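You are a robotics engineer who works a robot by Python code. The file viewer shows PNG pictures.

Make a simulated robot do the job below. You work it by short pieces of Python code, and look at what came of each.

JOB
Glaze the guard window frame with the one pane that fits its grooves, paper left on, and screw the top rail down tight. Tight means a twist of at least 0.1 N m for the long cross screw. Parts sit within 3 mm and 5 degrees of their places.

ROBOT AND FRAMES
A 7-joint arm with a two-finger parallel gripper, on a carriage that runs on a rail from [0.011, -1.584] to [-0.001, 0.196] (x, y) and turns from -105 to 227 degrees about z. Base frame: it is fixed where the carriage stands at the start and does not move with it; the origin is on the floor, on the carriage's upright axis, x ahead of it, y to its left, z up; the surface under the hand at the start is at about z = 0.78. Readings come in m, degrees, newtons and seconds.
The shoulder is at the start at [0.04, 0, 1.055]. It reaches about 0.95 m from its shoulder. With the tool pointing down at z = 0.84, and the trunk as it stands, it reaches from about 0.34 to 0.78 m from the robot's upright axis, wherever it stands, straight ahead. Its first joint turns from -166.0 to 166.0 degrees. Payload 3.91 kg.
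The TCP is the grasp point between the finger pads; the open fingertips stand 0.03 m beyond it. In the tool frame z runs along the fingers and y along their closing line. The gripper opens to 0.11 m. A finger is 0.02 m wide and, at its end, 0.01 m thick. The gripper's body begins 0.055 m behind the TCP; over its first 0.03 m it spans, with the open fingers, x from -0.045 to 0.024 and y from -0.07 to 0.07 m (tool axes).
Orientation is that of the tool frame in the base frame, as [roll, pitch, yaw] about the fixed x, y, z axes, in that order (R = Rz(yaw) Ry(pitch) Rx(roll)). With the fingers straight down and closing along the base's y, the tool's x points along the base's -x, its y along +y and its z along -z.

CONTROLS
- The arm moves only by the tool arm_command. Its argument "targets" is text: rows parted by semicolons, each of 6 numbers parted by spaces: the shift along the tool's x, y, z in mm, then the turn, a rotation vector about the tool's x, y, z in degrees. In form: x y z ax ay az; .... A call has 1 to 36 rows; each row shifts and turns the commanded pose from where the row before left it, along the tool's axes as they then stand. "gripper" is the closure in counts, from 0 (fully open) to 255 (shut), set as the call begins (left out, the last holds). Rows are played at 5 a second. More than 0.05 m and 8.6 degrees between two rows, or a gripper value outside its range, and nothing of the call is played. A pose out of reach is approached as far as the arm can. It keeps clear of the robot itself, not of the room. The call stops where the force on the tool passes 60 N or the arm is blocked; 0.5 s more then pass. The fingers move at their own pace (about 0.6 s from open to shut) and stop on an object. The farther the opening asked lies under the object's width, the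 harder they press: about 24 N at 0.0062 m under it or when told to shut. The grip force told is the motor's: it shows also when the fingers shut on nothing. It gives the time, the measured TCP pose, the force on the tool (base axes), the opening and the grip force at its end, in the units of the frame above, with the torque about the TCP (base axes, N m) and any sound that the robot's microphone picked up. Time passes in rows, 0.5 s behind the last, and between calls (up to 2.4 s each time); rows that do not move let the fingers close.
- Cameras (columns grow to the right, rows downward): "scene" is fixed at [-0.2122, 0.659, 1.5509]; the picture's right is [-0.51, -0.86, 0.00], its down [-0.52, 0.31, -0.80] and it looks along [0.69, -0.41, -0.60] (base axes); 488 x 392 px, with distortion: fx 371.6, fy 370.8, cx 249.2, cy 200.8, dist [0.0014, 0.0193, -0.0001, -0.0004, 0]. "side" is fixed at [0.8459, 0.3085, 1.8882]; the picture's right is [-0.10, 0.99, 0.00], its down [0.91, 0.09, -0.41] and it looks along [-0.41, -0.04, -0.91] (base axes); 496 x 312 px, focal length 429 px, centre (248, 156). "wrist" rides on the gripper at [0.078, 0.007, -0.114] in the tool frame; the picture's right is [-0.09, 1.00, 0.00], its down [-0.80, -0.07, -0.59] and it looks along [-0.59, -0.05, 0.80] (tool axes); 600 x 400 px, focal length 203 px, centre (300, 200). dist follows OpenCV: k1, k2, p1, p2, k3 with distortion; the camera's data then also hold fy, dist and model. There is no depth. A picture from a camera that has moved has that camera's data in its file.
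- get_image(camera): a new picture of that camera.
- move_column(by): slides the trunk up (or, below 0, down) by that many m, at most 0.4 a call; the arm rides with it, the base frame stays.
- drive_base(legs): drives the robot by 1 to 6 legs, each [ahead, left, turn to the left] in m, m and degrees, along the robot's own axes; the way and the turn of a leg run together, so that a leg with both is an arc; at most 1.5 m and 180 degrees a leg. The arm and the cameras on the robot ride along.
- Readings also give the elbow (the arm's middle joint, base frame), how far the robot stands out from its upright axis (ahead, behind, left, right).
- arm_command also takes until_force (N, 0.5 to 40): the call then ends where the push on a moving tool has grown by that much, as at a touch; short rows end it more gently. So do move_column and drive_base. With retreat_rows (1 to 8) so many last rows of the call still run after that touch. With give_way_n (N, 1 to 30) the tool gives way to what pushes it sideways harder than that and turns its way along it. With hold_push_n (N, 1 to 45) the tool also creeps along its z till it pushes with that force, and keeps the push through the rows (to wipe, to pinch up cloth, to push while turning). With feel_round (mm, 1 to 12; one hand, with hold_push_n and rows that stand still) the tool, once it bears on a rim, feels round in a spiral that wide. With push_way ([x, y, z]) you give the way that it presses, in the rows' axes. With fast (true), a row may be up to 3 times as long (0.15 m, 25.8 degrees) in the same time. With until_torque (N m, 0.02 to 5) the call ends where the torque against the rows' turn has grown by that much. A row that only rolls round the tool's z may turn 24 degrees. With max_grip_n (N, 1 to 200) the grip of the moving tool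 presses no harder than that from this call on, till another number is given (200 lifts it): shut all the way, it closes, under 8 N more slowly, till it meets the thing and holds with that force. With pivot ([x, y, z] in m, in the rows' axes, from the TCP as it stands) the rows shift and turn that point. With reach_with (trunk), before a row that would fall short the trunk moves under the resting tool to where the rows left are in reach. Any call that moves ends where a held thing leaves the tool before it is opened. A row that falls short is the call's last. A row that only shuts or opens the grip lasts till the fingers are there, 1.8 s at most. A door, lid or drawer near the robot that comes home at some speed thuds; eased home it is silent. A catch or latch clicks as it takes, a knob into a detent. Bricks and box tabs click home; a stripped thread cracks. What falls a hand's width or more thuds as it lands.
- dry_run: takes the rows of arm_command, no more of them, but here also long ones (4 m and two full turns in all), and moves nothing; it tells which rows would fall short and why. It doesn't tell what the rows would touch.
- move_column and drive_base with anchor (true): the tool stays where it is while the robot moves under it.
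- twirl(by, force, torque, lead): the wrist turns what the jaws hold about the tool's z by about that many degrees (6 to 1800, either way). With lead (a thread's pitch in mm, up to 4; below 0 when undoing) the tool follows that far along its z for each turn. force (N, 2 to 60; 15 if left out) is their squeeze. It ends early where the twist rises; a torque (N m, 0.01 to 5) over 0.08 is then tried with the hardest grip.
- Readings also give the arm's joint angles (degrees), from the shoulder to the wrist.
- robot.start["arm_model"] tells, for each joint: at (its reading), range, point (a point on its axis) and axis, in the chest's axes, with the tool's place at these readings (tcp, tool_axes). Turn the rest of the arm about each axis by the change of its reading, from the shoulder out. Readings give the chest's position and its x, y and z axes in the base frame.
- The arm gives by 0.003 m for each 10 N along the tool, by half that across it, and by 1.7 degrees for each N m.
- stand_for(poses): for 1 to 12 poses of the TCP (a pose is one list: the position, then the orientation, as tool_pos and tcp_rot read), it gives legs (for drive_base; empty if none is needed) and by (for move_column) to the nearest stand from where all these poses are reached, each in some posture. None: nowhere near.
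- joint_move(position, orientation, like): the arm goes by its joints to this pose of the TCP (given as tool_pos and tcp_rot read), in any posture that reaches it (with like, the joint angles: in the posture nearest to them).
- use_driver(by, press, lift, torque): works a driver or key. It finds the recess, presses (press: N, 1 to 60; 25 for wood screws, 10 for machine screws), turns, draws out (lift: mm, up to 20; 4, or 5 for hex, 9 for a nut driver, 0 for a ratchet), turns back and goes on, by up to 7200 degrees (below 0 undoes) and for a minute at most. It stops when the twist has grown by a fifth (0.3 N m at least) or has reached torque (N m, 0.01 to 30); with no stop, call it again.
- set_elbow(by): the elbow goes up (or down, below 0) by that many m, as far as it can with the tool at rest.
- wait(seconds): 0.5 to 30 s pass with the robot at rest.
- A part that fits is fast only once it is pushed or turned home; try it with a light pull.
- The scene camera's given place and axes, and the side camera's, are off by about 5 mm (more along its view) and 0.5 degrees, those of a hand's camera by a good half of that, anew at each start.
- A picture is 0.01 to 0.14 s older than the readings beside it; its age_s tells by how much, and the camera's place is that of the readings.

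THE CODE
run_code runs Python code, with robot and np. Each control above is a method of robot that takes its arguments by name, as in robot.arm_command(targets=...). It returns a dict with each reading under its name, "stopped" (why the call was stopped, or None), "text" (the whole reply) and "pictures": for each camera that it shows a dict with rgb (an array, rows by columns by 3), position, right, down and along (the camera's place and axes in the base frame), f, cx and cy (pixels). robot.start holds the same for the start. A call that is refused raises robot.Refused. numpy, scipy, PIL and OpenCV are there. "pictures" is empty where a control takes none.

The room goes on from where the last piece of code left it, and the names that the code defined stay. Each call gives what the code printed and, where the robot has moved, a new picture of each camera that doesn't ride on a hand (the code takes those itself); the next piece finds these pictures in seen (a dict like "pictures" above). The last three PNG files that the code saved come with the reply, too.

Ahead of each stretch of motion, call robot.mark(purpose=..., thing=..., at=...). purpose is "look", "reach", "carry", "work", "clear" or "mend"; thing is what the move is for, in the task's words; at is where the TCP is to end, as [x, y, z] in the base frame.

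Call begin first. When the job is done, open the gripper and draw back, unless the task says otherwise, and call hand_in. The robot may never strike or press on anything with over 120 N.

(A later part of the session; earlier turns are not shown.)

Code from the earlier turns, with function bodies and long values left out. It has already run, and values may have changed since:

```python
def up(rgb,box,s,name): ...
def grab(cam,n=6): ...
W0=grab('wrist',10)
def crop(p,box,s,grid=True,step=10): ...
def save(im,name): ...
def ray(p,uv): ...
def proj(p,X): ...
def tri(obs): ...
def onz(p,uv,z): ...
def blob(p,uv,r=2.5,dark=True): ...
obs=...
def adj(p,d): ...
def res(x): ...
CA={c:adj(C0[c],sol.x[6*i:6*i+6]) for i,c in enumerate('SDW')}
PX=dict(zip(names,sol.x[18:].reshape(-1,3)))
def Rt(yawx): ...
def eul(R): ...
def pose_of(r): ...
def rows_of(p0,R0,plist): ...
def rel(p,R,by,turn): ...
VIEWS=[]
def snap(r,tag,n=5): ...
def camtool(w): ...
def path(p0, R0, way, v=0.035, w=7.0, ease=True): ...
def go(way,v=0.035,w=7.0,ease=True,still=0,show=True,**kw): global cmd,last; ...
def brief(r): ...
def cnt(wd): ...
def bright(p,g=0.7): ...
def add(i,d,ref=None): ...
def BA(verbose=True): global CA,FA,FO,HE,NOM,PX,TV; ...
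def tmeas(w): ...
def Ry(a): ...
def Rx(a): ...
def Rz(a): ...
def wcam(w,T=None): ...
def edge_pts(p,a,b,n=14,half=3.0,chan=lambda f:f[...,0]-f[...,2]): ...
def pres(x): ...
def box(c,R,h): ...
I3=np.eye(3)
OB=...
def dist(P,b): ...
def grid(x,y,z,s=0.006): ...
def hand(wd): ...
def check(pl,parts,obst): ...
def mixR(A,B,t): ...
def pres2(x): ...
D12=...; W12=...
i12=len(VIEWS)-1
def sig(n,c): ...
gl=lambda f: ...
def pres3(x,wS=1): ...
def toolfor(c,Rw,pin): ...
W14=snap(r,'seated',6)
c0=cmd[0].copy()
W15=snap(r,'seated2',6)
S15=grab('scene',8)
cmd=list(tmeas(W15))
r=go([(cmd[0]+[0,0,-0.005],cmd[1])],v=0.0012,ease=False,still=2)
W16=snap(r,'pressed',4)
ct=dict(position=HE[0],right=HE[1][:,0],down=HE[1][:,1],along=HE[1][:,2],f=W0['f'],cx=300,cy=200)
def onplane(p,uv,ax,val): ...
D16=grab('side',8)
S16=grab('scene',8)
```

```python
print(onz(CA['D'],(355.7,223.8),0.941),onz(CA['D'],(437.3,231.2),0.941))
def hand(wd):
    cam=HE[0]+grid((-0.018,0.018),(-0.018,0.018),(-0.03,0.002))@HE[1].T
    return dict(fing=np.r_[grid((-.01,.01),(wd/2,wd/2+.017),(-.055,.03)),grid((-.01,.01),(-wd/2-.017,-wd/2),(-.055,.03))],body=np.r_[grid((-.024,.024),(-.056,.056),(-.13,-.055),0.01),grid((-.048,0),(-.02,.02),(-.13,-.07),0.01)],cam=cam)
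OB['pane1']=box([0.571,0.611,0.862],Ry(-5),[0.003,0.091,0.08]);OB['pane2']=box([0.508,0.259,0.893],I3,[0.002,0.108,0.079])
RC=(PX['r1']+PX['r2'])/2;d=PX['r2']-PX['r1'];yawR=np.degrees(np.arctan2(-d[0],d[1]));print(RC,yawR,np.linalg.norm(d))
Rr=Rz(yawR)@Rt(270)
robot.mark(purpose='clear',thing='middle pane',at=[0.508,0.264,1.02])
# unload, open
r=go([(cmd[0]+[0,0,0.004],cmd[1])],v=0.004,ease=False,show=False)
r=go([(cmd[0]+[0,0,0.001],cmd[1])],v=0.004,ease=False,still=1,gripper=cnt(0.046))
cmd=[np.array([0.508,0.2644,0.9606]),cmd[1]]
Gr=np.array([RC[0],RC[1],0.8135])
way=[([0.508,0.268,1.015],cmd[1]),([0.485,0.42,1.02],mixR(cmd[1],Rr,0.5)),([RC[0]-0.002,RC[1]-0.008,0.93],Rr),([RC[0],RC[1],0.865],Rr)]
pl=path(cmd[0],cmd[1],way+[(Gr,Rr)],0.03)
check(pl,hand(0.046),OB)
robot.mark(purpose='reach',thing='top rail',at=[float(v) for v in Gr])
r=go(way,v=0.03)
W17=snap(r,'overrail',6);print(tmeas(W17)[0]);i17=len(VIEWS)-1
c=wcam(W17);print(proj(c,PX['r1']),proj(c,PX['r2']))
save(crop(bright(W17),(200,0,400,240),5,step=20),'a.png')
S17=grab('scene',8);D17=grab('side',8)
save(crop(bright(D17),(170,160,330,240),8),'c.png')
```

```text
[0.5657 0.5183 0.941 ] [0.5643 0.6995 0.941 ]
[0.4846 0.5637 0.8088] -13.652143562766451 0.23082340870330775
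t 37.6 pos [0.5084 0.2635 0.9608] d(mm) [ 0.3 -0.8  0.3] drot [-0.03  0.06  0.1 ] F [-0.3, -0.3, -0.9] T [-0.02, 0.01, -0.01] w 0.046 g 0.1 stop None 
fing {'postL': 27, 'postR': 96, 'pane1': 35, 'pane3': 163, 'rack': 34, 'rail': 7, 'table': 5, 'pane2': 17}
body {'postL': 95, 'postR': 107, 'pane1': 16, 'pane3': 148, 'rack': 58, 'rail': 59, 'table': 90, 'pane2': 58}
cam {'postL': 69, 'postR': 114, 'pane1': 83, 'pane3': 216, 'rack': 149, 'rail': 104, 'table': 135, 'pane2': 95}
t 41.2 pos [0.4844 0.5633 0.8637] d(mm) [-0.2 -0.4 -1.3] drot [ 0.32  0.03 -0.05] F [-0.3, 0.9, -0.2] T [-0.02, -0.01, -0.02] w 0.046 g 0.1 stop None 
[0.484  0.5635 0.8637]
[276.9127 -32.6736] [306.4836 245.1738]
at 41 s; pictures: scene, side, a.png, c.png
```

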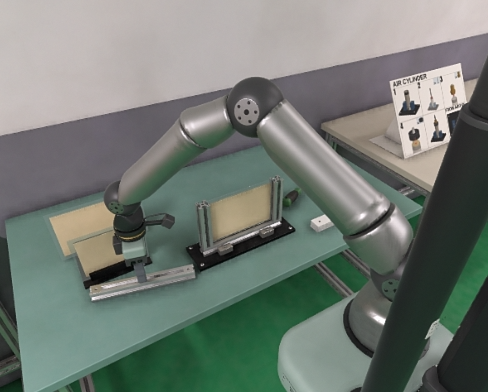

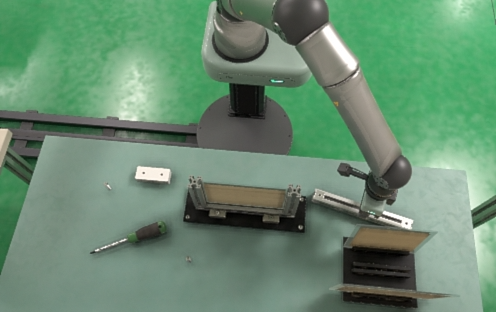

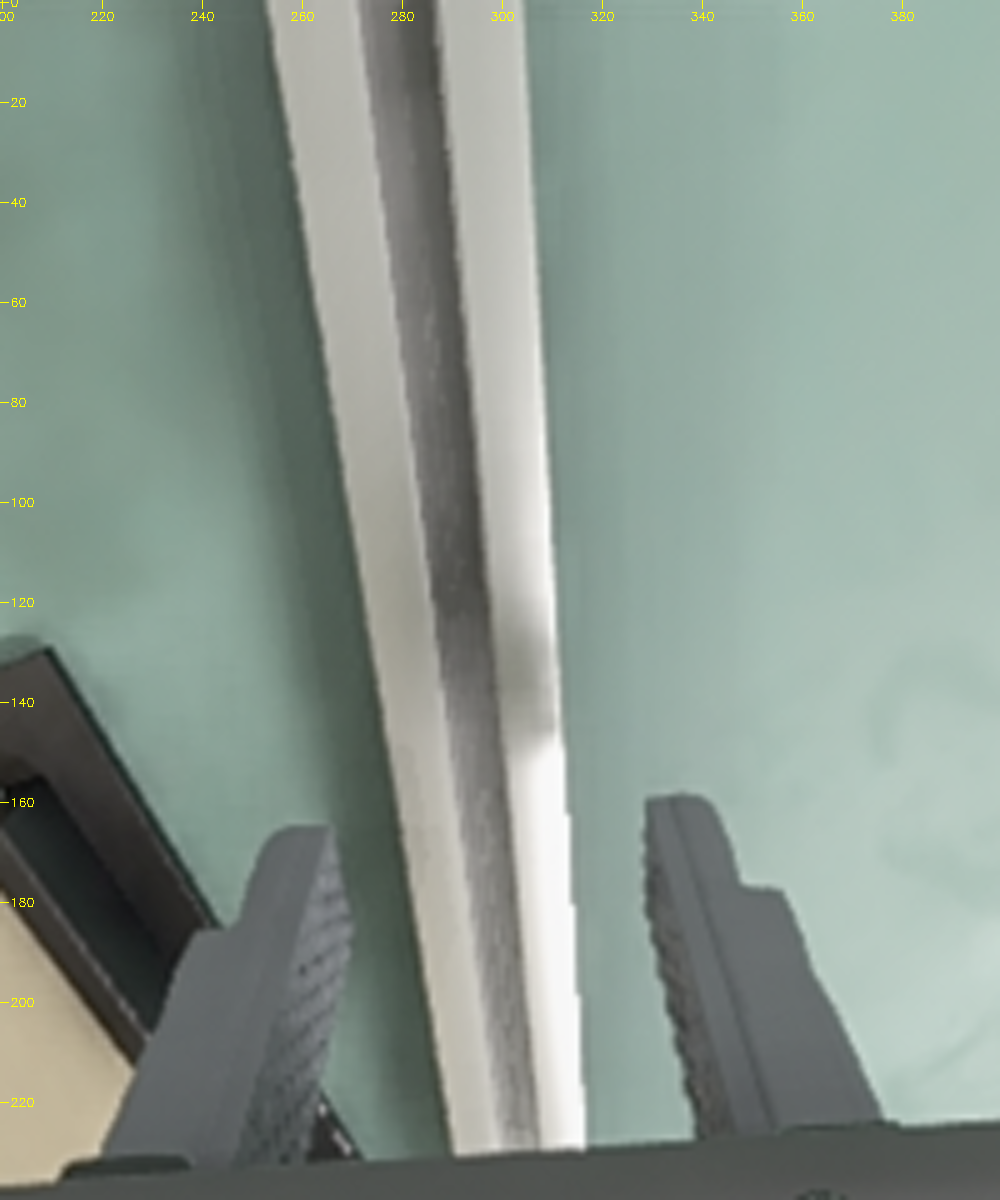

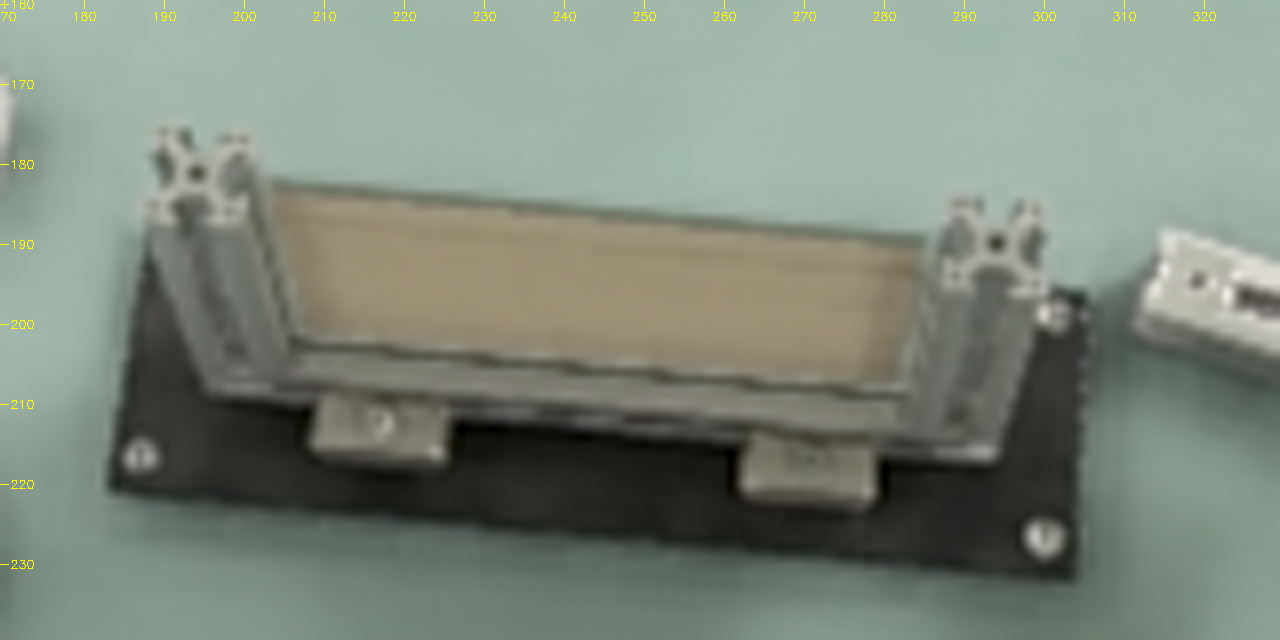

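```python
for a,b in(((253.5,2),(304.3,2)),((269.5,100),(309.7,100)),((289.8,225),(316.8,225))):
    A,B=onz(c,a,0.8078),onz(c,b,0.8078);M=(A+B)/2;print(M,np.linalg.norm(A-B),Rz(yawR).T@(M-RC)*1000)
cmd=list(tmeas(W17))
r=go([(Gr,Rr)],v=0.017)
r=go([(Gr,Rr)],still=2,gripper=255)
W18=snap(r,'railgrip',6);print(tmeas(W18)[0]);D18=grab('side',8);S18=grab('scene',8)
print(blob(D18,(319.3,194.5)),blob(D18,(406,223)),obs['r1']['D'],obs['r2']['D'],blob(S18,(187.6,268.6)),blob(S18,(95.5,289)),obs['r1']['S'],obs['r2']['S'])
save(crop(bright(W18),(200,0,400,240),5,step=20),'a.png')
save(crop(bright(S18),(70,220,210,310),8),'b.png')
```

```text
[0.4616 0.4645 0.8078] 0.030228151056806693 [   1.0629 -101.8225   -1.048 ]
[0.4743 0.5165 0.8078] 0.030247596747104206 [  1.1235 -48.3283  -1.048 ]
[0.5051 0.6429 0.8078] 0.030659279715360595 [ 1.2118 81.8128 -1.048 ]
t 42.7 pos [0.4845 0.5636 0.8155] d(mm) [-0.1 -0.1  2. ] drot [-0.22  0.36 -0.05] F [0.0, 0.0, 0.2] T [-0.02, 0.01, 0.01] w 0.046 g 0.0 stop None 
t 43.6 pos [0.4848 0.5635 0.8155] d(mm) [ 0.2 -0.2  2. ] drot [-0.24  0.27 -0.05] F [1.2, -0.4, 0.0] T [-0.04, 0.01, -0.01] w 0.0297 g 24.1 stop None 
[0.4846 0.5641 0.8165]
(319.37, 194.21) (406.01, 222.46) (319.23, 194.61) (406.01, 223.02) (187.6, 269.12) (95.66, 289.2) (187.53, 268.67) (95.34, 289.11)
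at 44 s; pictures: scene, side, a.png, b.png
```

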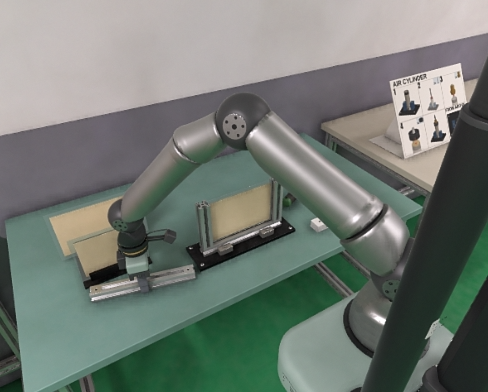

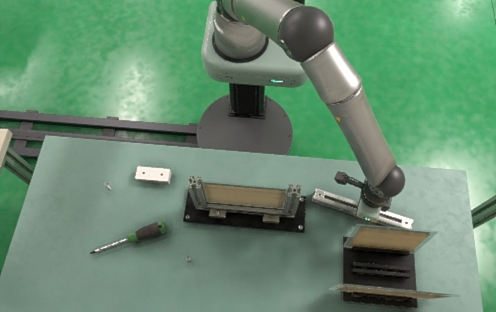

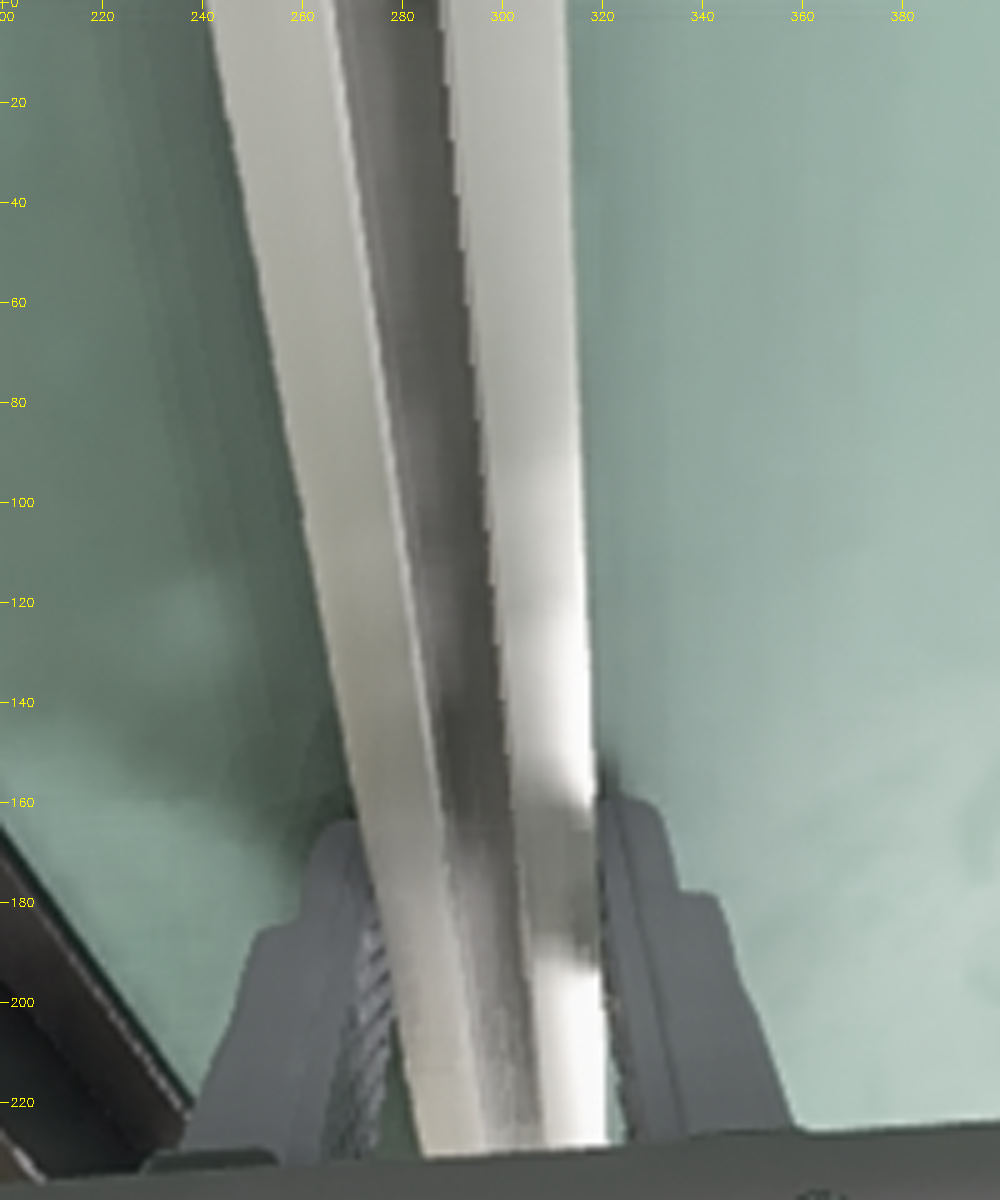

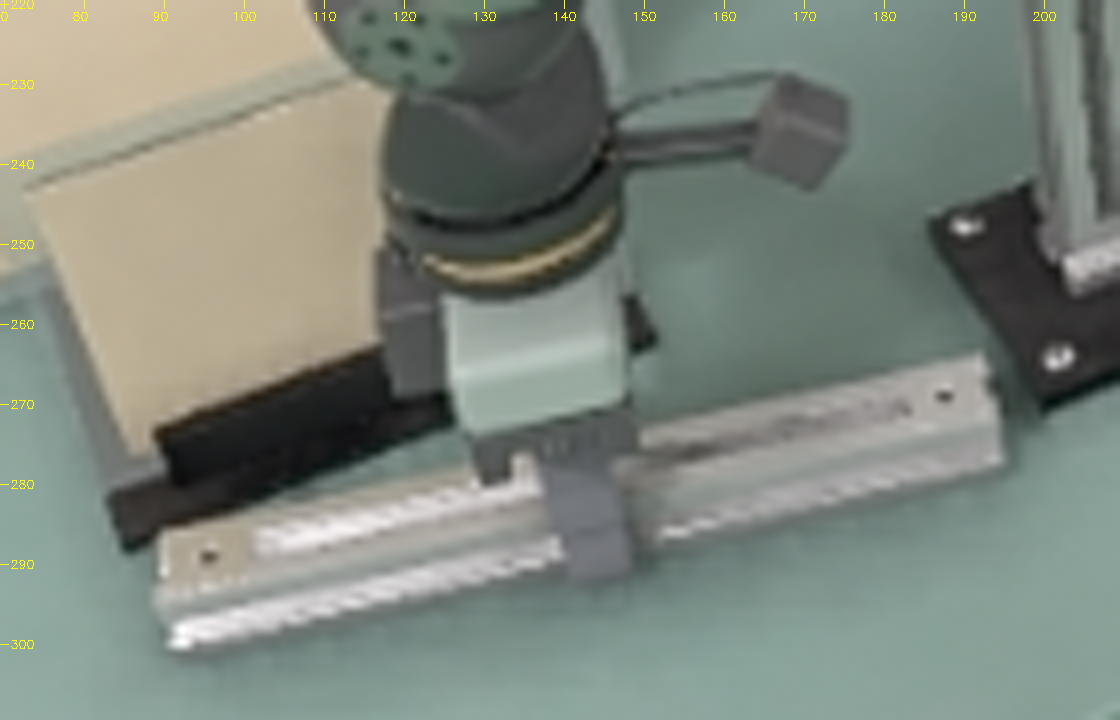

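```python
cmd=list(tmeas(W18));T18=tmeas(W18)
Rrail=T18[1].T@Rr  # rail axes in tool
Rtop=Rz(0.37)@Rt(270)@Rrail.T
way=[(cmd[0]+[-0.002,0,0.08],cmd[1]),([0.483,0.55,1.0],cmd[1]),([0.492,0.47,1.04],mixR(cmd[1],Rtop,0.4)),([0.506,0.30,1.035],Rtop),([0.508,0.2588,1.019],Rtop)]
pl=path(cmd[0],cmd[1],way,0.025)
rp=grid((-0.131,0.131),(-0.015,0.015),(0.008,0.0383))
O3={k:v for k,v in OB.items() if k not in('rail','table')}
check(pl,dict(hand(0.03),rail=rp),O3);print(len(pl))
robot.mark(purpose='carry',thing='top rail',at=[0.508,0.2588,1.0])
r=go(way,v=0.025,still=2);print(r.get('mean force'))
W19=snap(r,'railover',6);print(tmeas(W19)[0]);D19=grab('side',10);S19=grab('scene',10)
save(crop(bright(W19),(200,0,400,240),4,step=20),'a.png')
save(crop(bright(S19),(180,140,300,230),10),'b.png')
save(crop(bright(D19),(170,150,320,220),9),'c.png')
```

```text
fing {'postL': 46, 'postR': 94, 'pane1': 44, 'pane3': 171, 'rack': 42, 'pane2': 21}
body {'postL': 130, 'postR': 135, 'pane1': 16, 'pane3': 149, 'rack': 70, 'pane2': 101}
cam {'postL': 70, 'postR': 157, 'pane1': 83, 'pane3': 216, 'rack': 158, 'pane2': 96}
rail {'postL': 17, 'postR': 19, 'pane1': 32, 'pane3': 159, 'rack': 30, 'pane2': 8}
21
t 48.3 pos [0.5093 0.2585 1.0189] d(mm) [ 1.3 -0.3 -0.1] drot [ 0.11 -0.25 -0.04] F [-0.1, 0.0, -3.0] T [-0.01, 0.01, 0.01] w 0.0297 g 23.8 stop None 
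[-0.39, -0.17, -2.06]
[0.5091 0.259  1.0183]
at 48 s; pictures: scene, side, a.png, b.png, c.png
```

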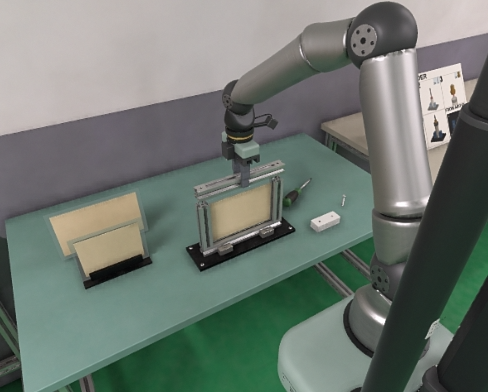

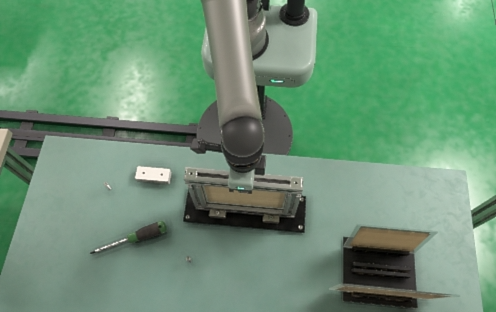

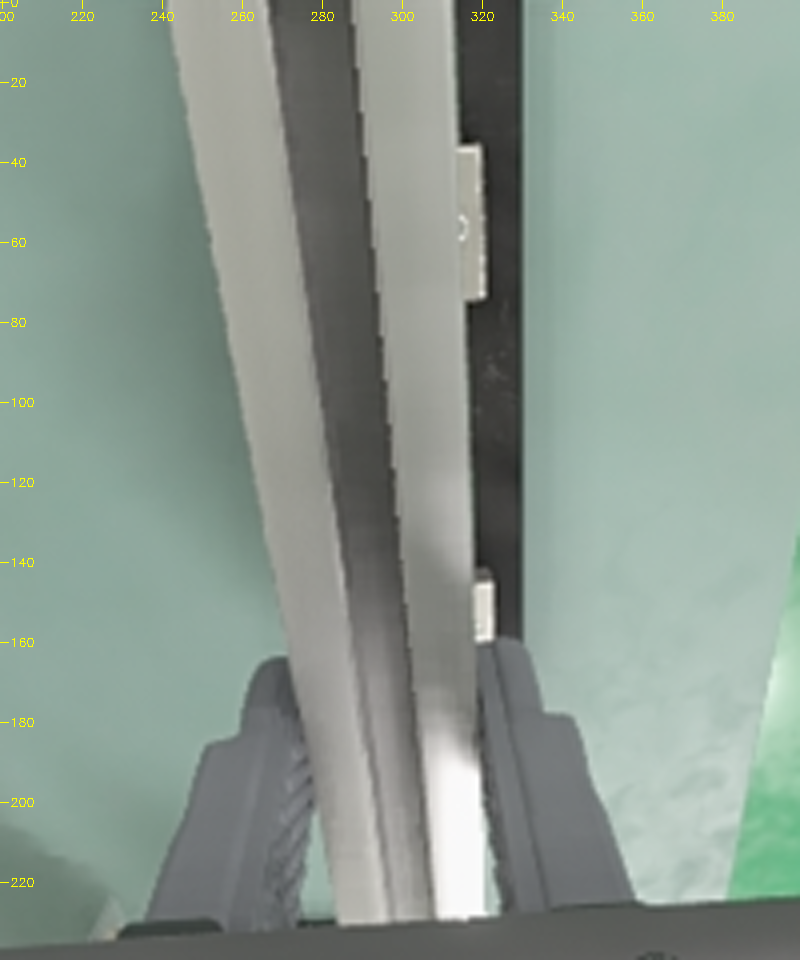

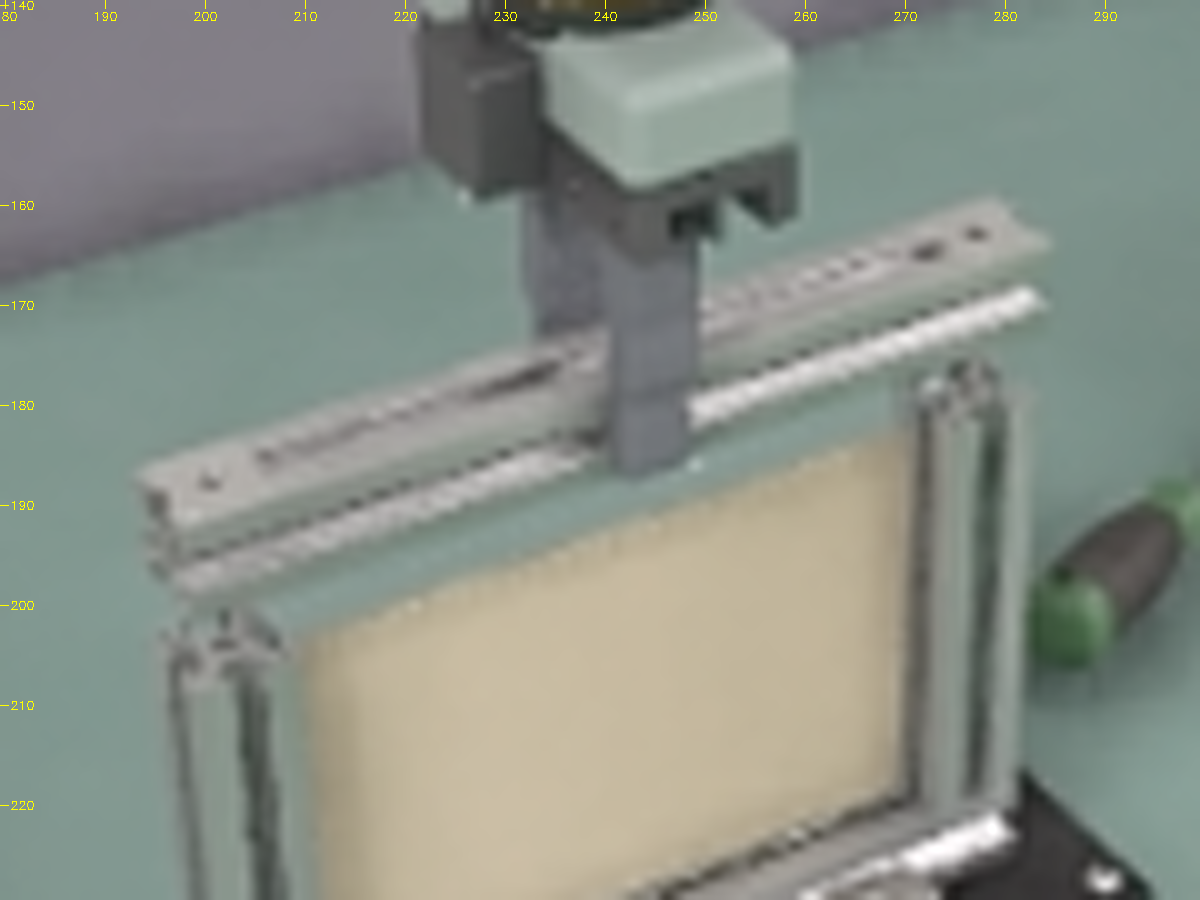

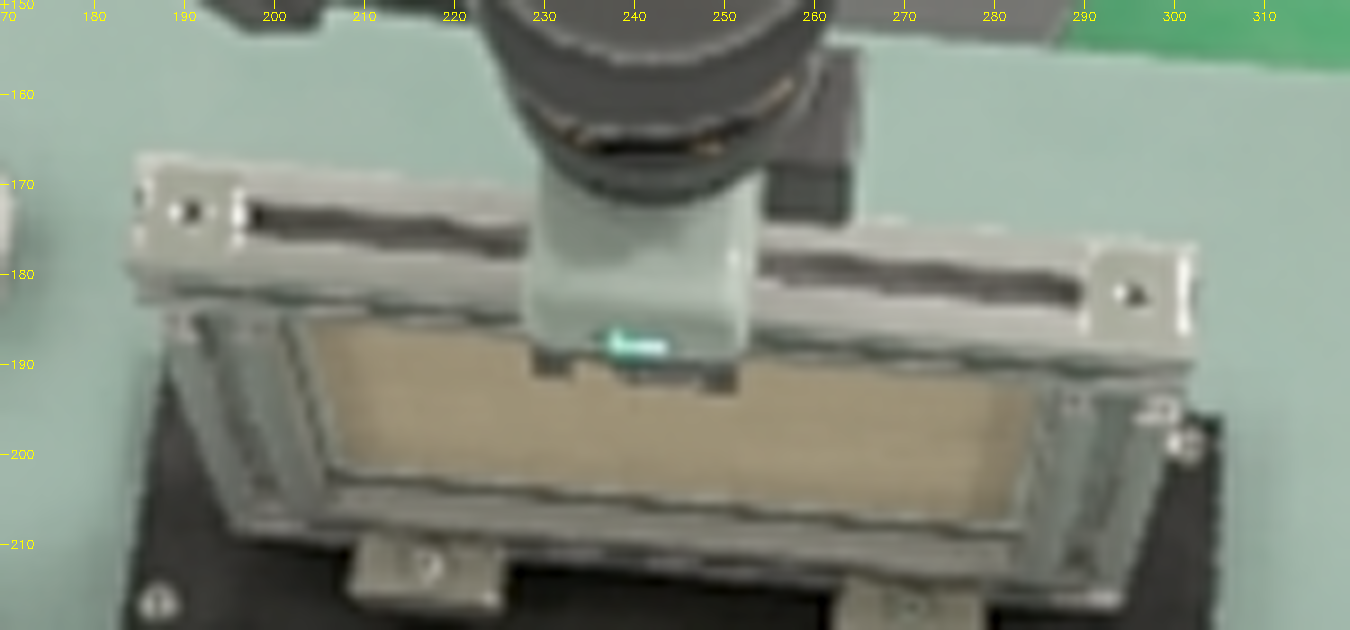

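```python
hs=[]
for nm,s_,d_ in(('R',(277.2,162.8),(190.7,173)),('L',(200.4,187.7),(295.2,182.2))):
    a=blob(S19,s_,2);b=blob(D19,d_,2)
    X,e=tri([(CA['S'],a),(CA['D'],b)]);hs.append(X);print(nm,a,b,X,e,(X-PX['post'+nm])*1000)
    Xp,e=tri([(CA['S'],obs['post'+nm]['S']),(CA['D'],obs['post'+nm]['D'])]);print('  post by S,D',Xp)
p,R=tmeas(W19)
for n in('r1','r2'): print(n,p+R@(T18[1].T@(PX[n]-T18[0])))
c=wcam(W19)
Ea=edge_pts(W19,(242.5,2),(283.5,225),12,2.5,gl);Eb=edge_pts(W19,(312.5,2),(317.5,150),8,2.5,gl)
for Q in(Ea,Eb):
    A=np.array([onz(c,q,p[2]-0.009) for q in Q]);k=np.polyfit(A[:,1]-0.2588,A[:,0],1);print(k,np.degrees(-k[0]))
Ec=edge_pts(W19,(329.9,5),(330,150),8,2.5,gl)
A=np.array([onz(c,q,0.7915) for q in Ec]);print('plate edge',np.polyfit(A[:,1]-0.2588,A[:,0],1))
Ec=edge_pts(W12,(322.3,5),(325.7,155),8,2.5,gl)
A=np.array([onz(CA[i12],q,0.7915) for q in Ec]);print('plate edge before',np.polyfit(A[:,1]-0.2588,A[:,0],1))
```

```text
R (277.1, 162.91) (190.9, 173.06) [0.5089 0.1429 1.0131] [array([ 0.1, -0.1]), array([0.1, 0.1])] [ 0.5919 -0.7203 50.8553]
  post by S,D [0.5085 0.1433 0.9626]
L (200.46, 187.89) (295.77, 182.53) [0.5075 0.3734 1.012 ] [array([ 0.2, -0.1]), array([0.2, 0.1])] [ 0.7426 -0.5397 50.1745]
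  post by S,D [0.5067 0.3741 0.9622]
r1 [0.5098 0.1432 1.0107]
r2 [0.5086 0.374  1.0106]
[-0.0056  0.5243] 0.32148042172363717
[-0.0067  0.4936] 0.38324662246431035
plate edge [-0.0054  0.459 ]
plate edge before [-0.0072  0.4582]
at 48 s; pictures: none, as the robot has not moved
```

```python
cmd=list(tmeas(W19));c0=cmd[0].copy()
Rn=Ry(0.25)@cmd[1]
r=go([(c0+[-0.0007,0.0004,-0.005],Rn),(c0+[-0.0007,0.0004,-0.027],Rn)],v=0.0025,ease=False,until_force=7);print(r['text'])
W20=snap(r,'railset',6);print(tmeas(W20)[0]);D20=grab('side',10);S20=grab('scene',10)
save(crop(bright(S20),(180,140,300,230),10),'b.png')
save(crop(bright(D20),(170,150,320,220),9),'c.png')
def railholes(S,D,z=0.994):
    out=[]
    for nm in 'RL':
        X0=np.r_[PX['post'+nm][:2],z]
        a=blob(S,proj(CA['S'],X0),2);b=blob(D,proj(CA['D'],X0),2)
        X,e=tri([(CA['S'],a),(CA['D'],b)]);print(nm,a,b,X,e,(X-PX['post'+nm])*1000);out.append(X)
    return out
railholes(S20,D20)
```

```text
t 51.0 pos [0.5078 0.2599 0.9976] d(mm) [0. 0. 0.] drot [0. 0. 0.] F [0.3, 0.2, -2.0] T [0.04, -0.02, 0.01] w 0.0297 g 23.6 stop stopped in row 11: the force on the tool changed by as much as was asked; the commanded pose now lies on the row's line, as far along as the tool got 
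time: 51.0
tool_pos: [0.5078, 0.2599, 0.9976]
tcp_rot: [180.0, -0.2, -89.7]
ft_force: [0.3, 0.2, -2.0]
ft_torque: [0.04, -0.02, 0.01]
width: 0.0297
grasp_force: 23.6
joint angles: [8.9, 21.7, 20.1, 107.9, -9.6, 52.2, -74.4]
elbow: [0.2134, 0.1862, 1.3952]
joints allow a turn about the tool's z of: [310.0, -140.0]
trunk travel left (down, up): [-0.5, 0.09]
robot x, y, heading: [-0.0035, 0.2023, 0.2]
stands out: [0.566, 0.209, 0.259, 1.992]
chest position: [-0.0013, 0.1961, 1.0555]
chest axes: [[1.0, 0.0016, -0.0001], [-0.0016, 1.0, 0.0], [0.0001, 0.0, 1.0]]
stopped in row 11: the force on the tool changed by as much as was asked; the commanded pose now lies on the row's line, as far along as the tool got
[0.5076 0.2601 0.9979]
R (277.33, 169.29) (192.13, 176.03) [0.5077 0.1424 0.9928] [array([-0.1, -0. ]), array([-0.1, -0. ])] [-0.6293 -1.1841 30.5462]
L (201.44, 194.48) (295.04, 185.38) [0.5067 0.3733 0.9921] [array([ 0., -0.]), array([0., 0.])] [-0.1433 -0.6825 30.2786]
at 51 s; pictures: scene, side, b.png, c.png
```

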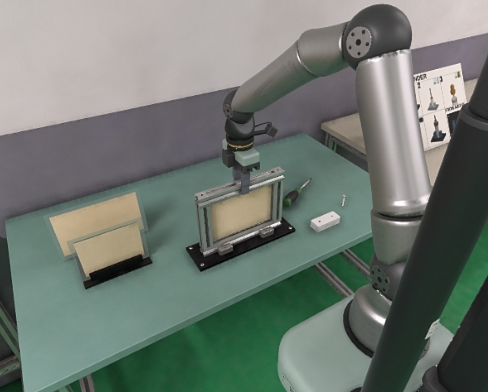

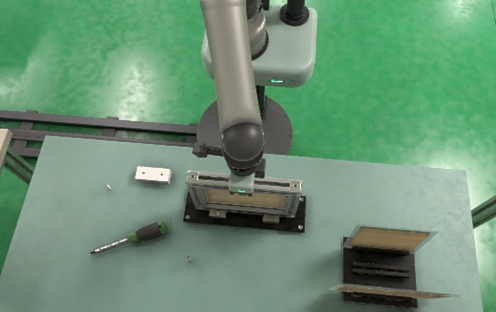

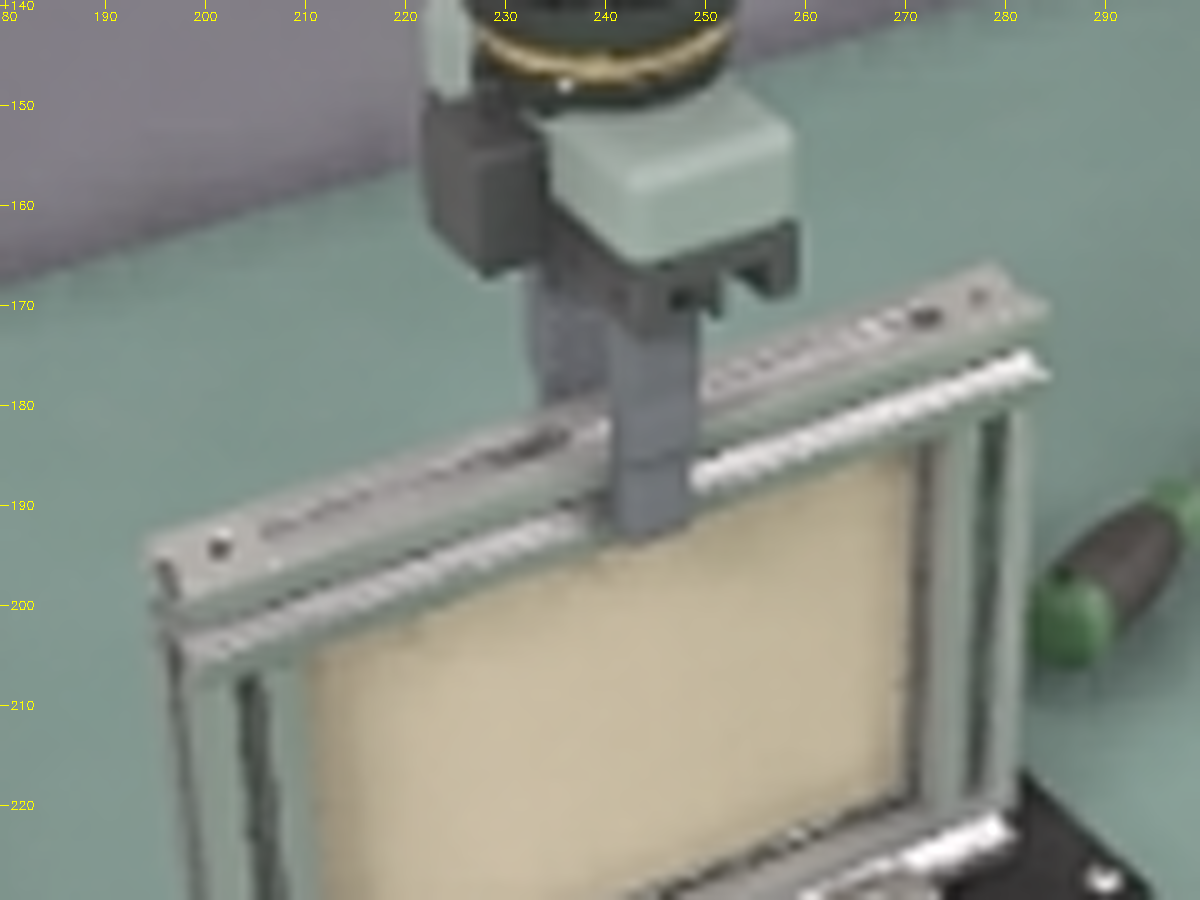

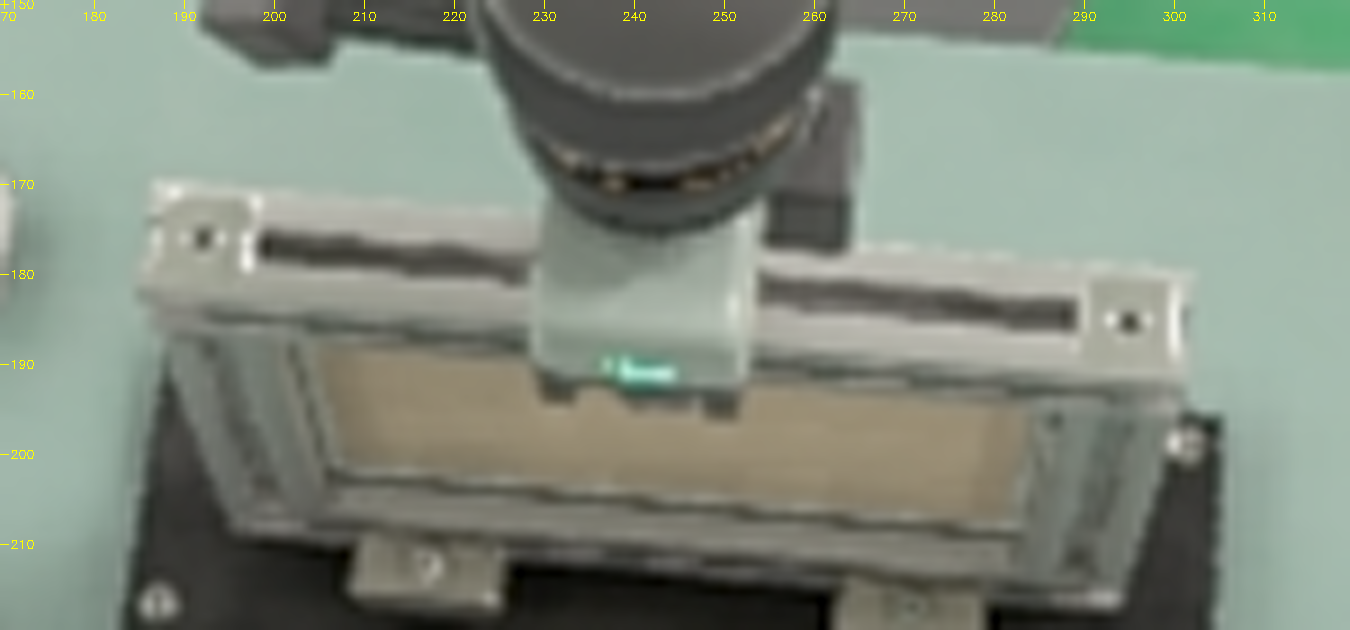

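```python
cmd=list(tmeas(W20));c0=cmd[0].copy()
robot.mark(purpose='clear',thing='top rail',at=[0.52,0.225,1.045])
r=go([(c0+[0,0,-0.0003],cmd[1])],ease=False,still=1,gripper=cnt(0.044))
r=go([(c0+[0,-0.002,0.035],cmd[1]),([0.519,0.223,1.048],Rt(270))],v=0.022)
W21=snap(r,'overR',8);i21=len(VIEWS)-1;print(tmeas(W21)[0]);D21=grab('side',10);S21=grab('scene',10)
railholes(S21,D21)
save(crop(bright(W21),(0,0,600,400),2,step=50),'a.png')
save(crop(bright(W21),(245,10,335,90),12),'b.png')
```

```text
t 51.7 pos [0.5079 0.2598 0.9977] d(mm) [ 0.3 -0.3  0.1] drot [ 0.06 -0.03 -0.01] F [-0.3, -1.1, -0.2] T [-0.02, 0.04, 0.01] w 0.0439 g 0.0 stop None 
t 53.1 pos [0.5178 0.2224 1.0489] d(mm) [-1.2 -0.6  0.9] drot [-0.2 -0.   0.3] F [-0.6, -1.0, -0.2] T [0.0, -0.01, 0.02] w 0.0439 g 0.1 stop None 
[0.5174 0.223  1.0489]
R (277.39, 169.31) (192.18, 176.15) [0.5078 0.1423 0.9926] [array([-0.1,  0. ]), array([-0.1, -0.1])] [-0.5299 -1.2437 30.3364]
L (201.47, 194.45) (295.02, 185.27) [0.5065 0.3733 0.9923] [array([ 0., -0.]), array([0., 0.])] [-0.3172 -0.7304 30.4684]
at 53 s; pictures: scene, side, a.png, b.png
```

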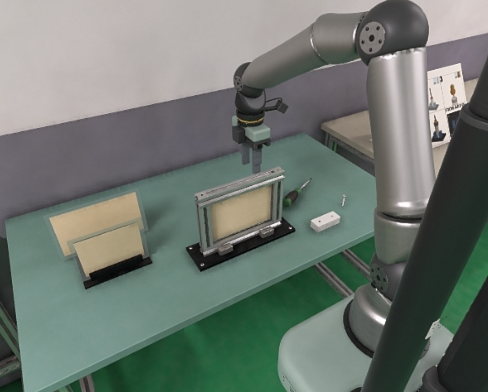

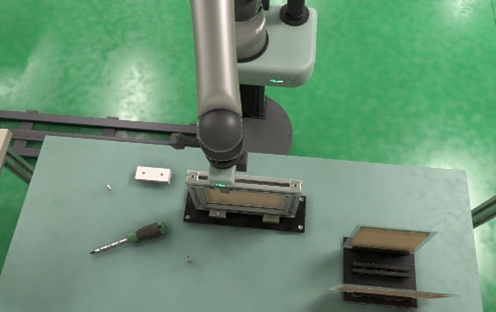

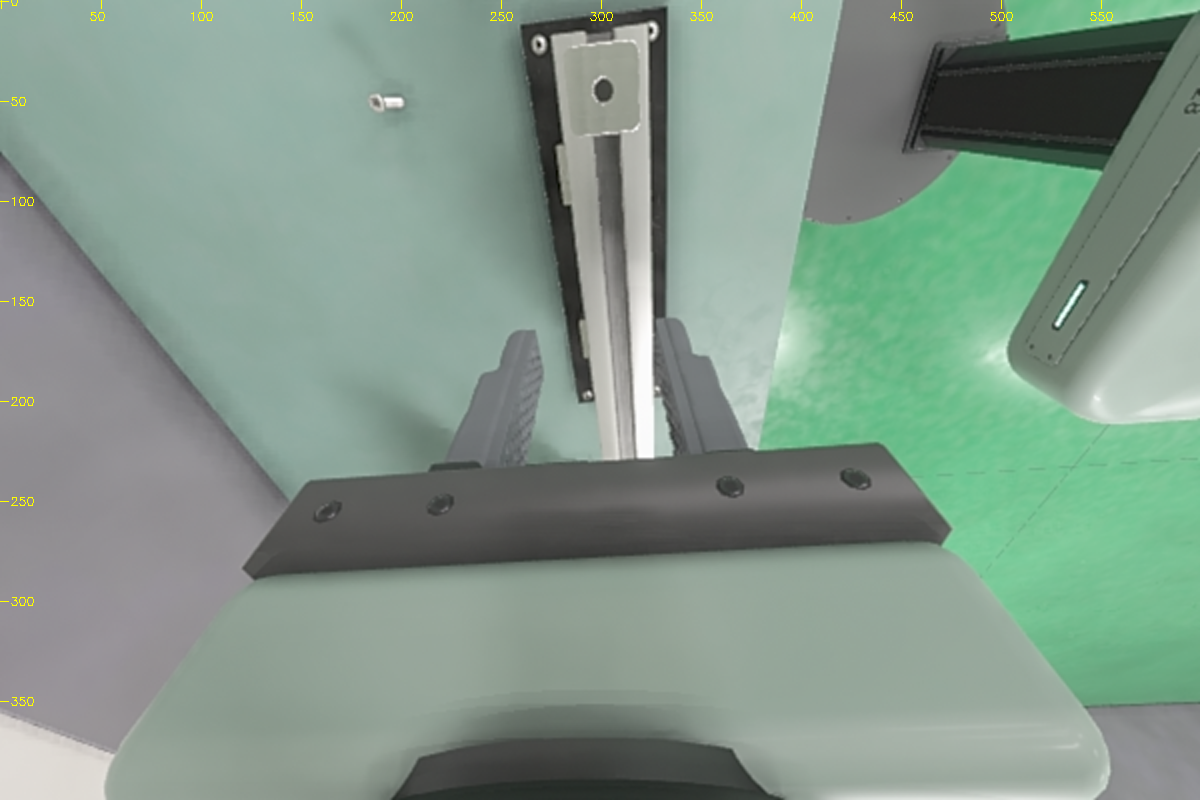

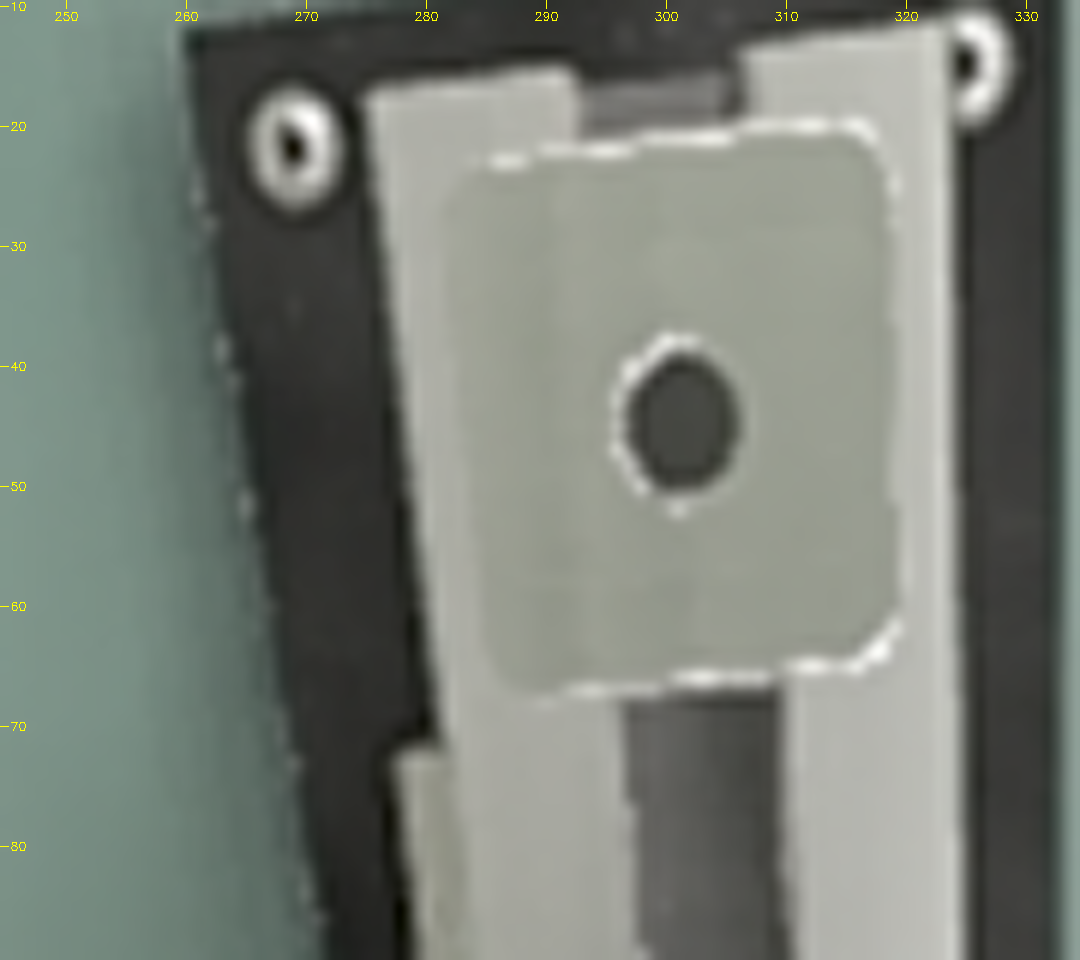

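```python
save(np.hstack([crop(bright(W21,1),(175,35,210,65),20,step=5),crop(bright(W21,1),(283,185,335,215),20,step=5)]),'a.png')
add(i21,dict(b2=(269.0,21.8),b1=(324.9,14.7)))
add(i21,dict(s2h=(187.3,50.4),s2b=(198.6,50.6)))
obs['hR']={i21:(301.3,44.6),'S':(277.39,169.31),'D':(192.18,176.15)}
obs['hL']={'S':(201.47,194.45),'D':(295.02,185.27)}
BA(['postR','postL','hR','hL','b1','b2','s2h','s2b','s1h','s1b'])
c=CA[i21]
print(np.linalg.norm(onz(c,(296.6,44.8),0.993)-onz(c,(306.1,44.4),0.993)))
for q in((275,17),(323.3,11.3)): print(onz(c,q,0.992))
```

```text
cost 36.70254060088332 n 436 HE [0.1992 0.8863 1.1089] [-0.2242 -0.2303  0.0239] sd [0.3216 0.2737 0.5267] a 0.009496768234940313 0.0010418323915753148
0 start [0.453  0.0044 1.1145] [ 0.1 -0.2 -0.1] [-0.09  0.   -0.01]
1 drive [0.4508 0.2009 1.1146] [0.1 0.3 0.4] [ 0.03 -0.   -0.01]
2 pass [0.5148 0.3619 1.0607] [-0.2  1.1 -0. ] [ 0.03  0.03 -0.01]
3 overpane [0.6258 0.6155 0.9962] [0.1 0.1 0. ] [ 0.02 -0.01 -0.01]
4 atpane [0.6271 0.6096 0.9358] [ 0. -0.  0.] [0. 0. 0.]
5 panegrip [0.6275 0.6098 0.936 ] [-0.  0. -0.] [ 0. -0. -0.]
6 overframe [0.6077 0.4877 1.1009] [ 0.1 -0.6  0.2] [-0.01 -0.01  0.04]
7 prefallen [0.5181 0.4594 0.9461] [ 0.2  0.2 -0.3] [ 0.04 -0.04 -0.  ]
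8 atfallen [0.5648 0.456  0.9011] [-0.  0.  0.] [ 0. -0.  0.]
9 regrip [0.5649 0.4558 0.901 ] [-0. -0. -0.] [ 0.  0. -0.]
10 lift [0.5654 0.4549 0.9345] [-0.  -0.2 -0. ] [0.   0.   0.01]
11 overframe2 [0.5073 0.2636 1.123 ] [-0.3 -0.4  0.1] [-0.03  0.05  0.04]
12 entered [0.5084 0.2643 1.077 ] [0. 0. 0.] [-0.  0. -0.]
13 seated [0.5068 0.2645 0.9869] [-0.  0. -0.] [0. 0. 0.]
14 seated2 [0.5082 0.2641 0.9604] [ 0. -0.  0.] [-0. -0.  0.]
15 pressed [0.5082 0.2643 0.9604] [-0.  0.  0.] [ 0.  0. -0.]
16 overrail [0.4841 0.5633 0.8637] [ 0. -0.  0.] [0. 0. 0.]
17 railgrip [0.4847 0.5639 0.8165] [-0. -0. -0.] [-0.  0. -0.]
18 railover [0.5093 0.2588 1.0183] [ 0. -0. -0.] [-0. -0. -0.]
19 railset [0.5078 0.26   0.9979] [-0.  0.  0.] [ 0.  0. -0.]
20 overR [0.5173 0.2229 1.0487] [-0.2 -0.  -0.1] [ 0.    0.06 -0.02]
postR [0.5085 0.1435 0.9621] sd [0.5 0.4 0.8] max res (0.2, 'S')
postL [0.5069 0.3739 0.9618] sd [0.4 0.3 0.5] max res (0.2, 'D')
b1 [0.4707 0.1098 0.7921] sd [0.7 0.6 1.8] max res (0.1, 'S')
b2 [0.5471 0.1106 0.7925] sd [0.8 0.7 2.4] max res (0.2, 'D')
s1h [ 0.4868 -0.1166  0.8208] sd [1.  1.3 2. ] max res (0.4, 'D')
s2h [0.6583 0.1328 0.8204] sd [0.9 0.6 1.3] max res (0.3, 'S')
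s1b [ 0.4862 -0.1163  0.7785] sd [1.3 1.8 3.1] max res (0.1, 'S')
s2b [0.6588 0.1326 0.779 ] sd [1.2 0.9 2.1] max res (0.8, '0')
hR [0.5077 0.1423 0.9923] sd [0.5 0.4 1.1] max res (0.1, 'S')
hL [0.5065 0.3732 0.9922] sd [0.7 0.6 1. ] max res (0.0, 'S')
0.0062365838912621045
[0.5228 0.1274 0.992 ]
[0.4929 0.1272 0.992 ]
at 53 s; pictures: a.png
```

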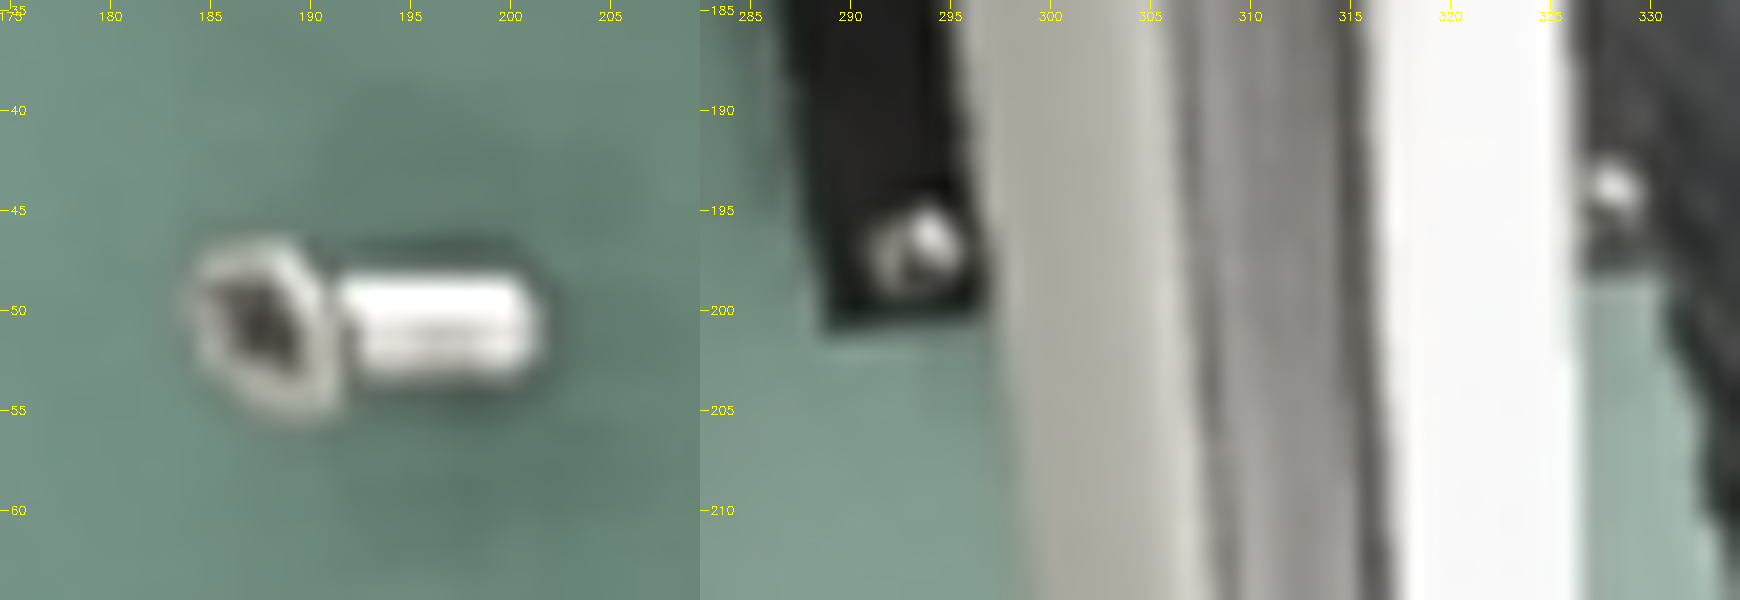

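```python
OB.pop('rail');OB['top']=box([0.5072,0.258,0.977],I3,[0.015,0.131,0.016])
cmd=[TV[i21][0].copy(),TV[i21][1].copy()]
s2=(PX['s2h']+PX['s2b'])/2
R0=Rt(270)
way=[([0.60,0.195,1.02],R0),([0.648,0.168,0.93],R0),([0.656,0.156,0.888],R0)]
pl=path(cmd[0],cmd[1],way,0.03);check(pl,hand(0.03),{k:OB[k] for k in('top','postR','pane2','table')})
robot.mark(purpose='reach',thing='long cross screw',at=[float(s2[0]),float(s2[1]),0.846])
r=go(way,v=0.03,gripper=cnt(0.026))
W22=snap(r,'overs2',8);i22=len(VIEWS)-1;print(tmeas(W22)[0])
c=wcam(W22);print(proj(c,PX['s2h']),proj(c,PX['s2b']))
save(crop(bright(W22),(0,0,600,400),2,step=50),'a.png')
u,v=proj(c,PX['s2h']).astype(int)
save(crop(bright(W22,1),(u-25,v-35,u+25,v+20),20,step=5),'b.png')
```

```text
fing {'top': 18, 'postR': 58, 'pane2': 42, 'table': 79}
body {'top': 64, 'postR': 72, 'pane2': 82, 'table': 165}
cam {'top': 114, 'postR': 122, 'pane2': 138, 'table': 209}
t 55.7 pos [0.659  0.1568 0.8858] d(mm) [ 3.   0.8 -2.2] drot [ 0.2  0.2 -0.3] F [0.1, -0.8, 0.4] T [-0.01, -0.01, -0.01] w 0.0257 g 0.0 stop None 
[0.6587 0.156  0.885 ]
[295.5128 129.1013] [295.392 115.94 ]
at 56 s; pictures: scene, side, a.png, b.png
```

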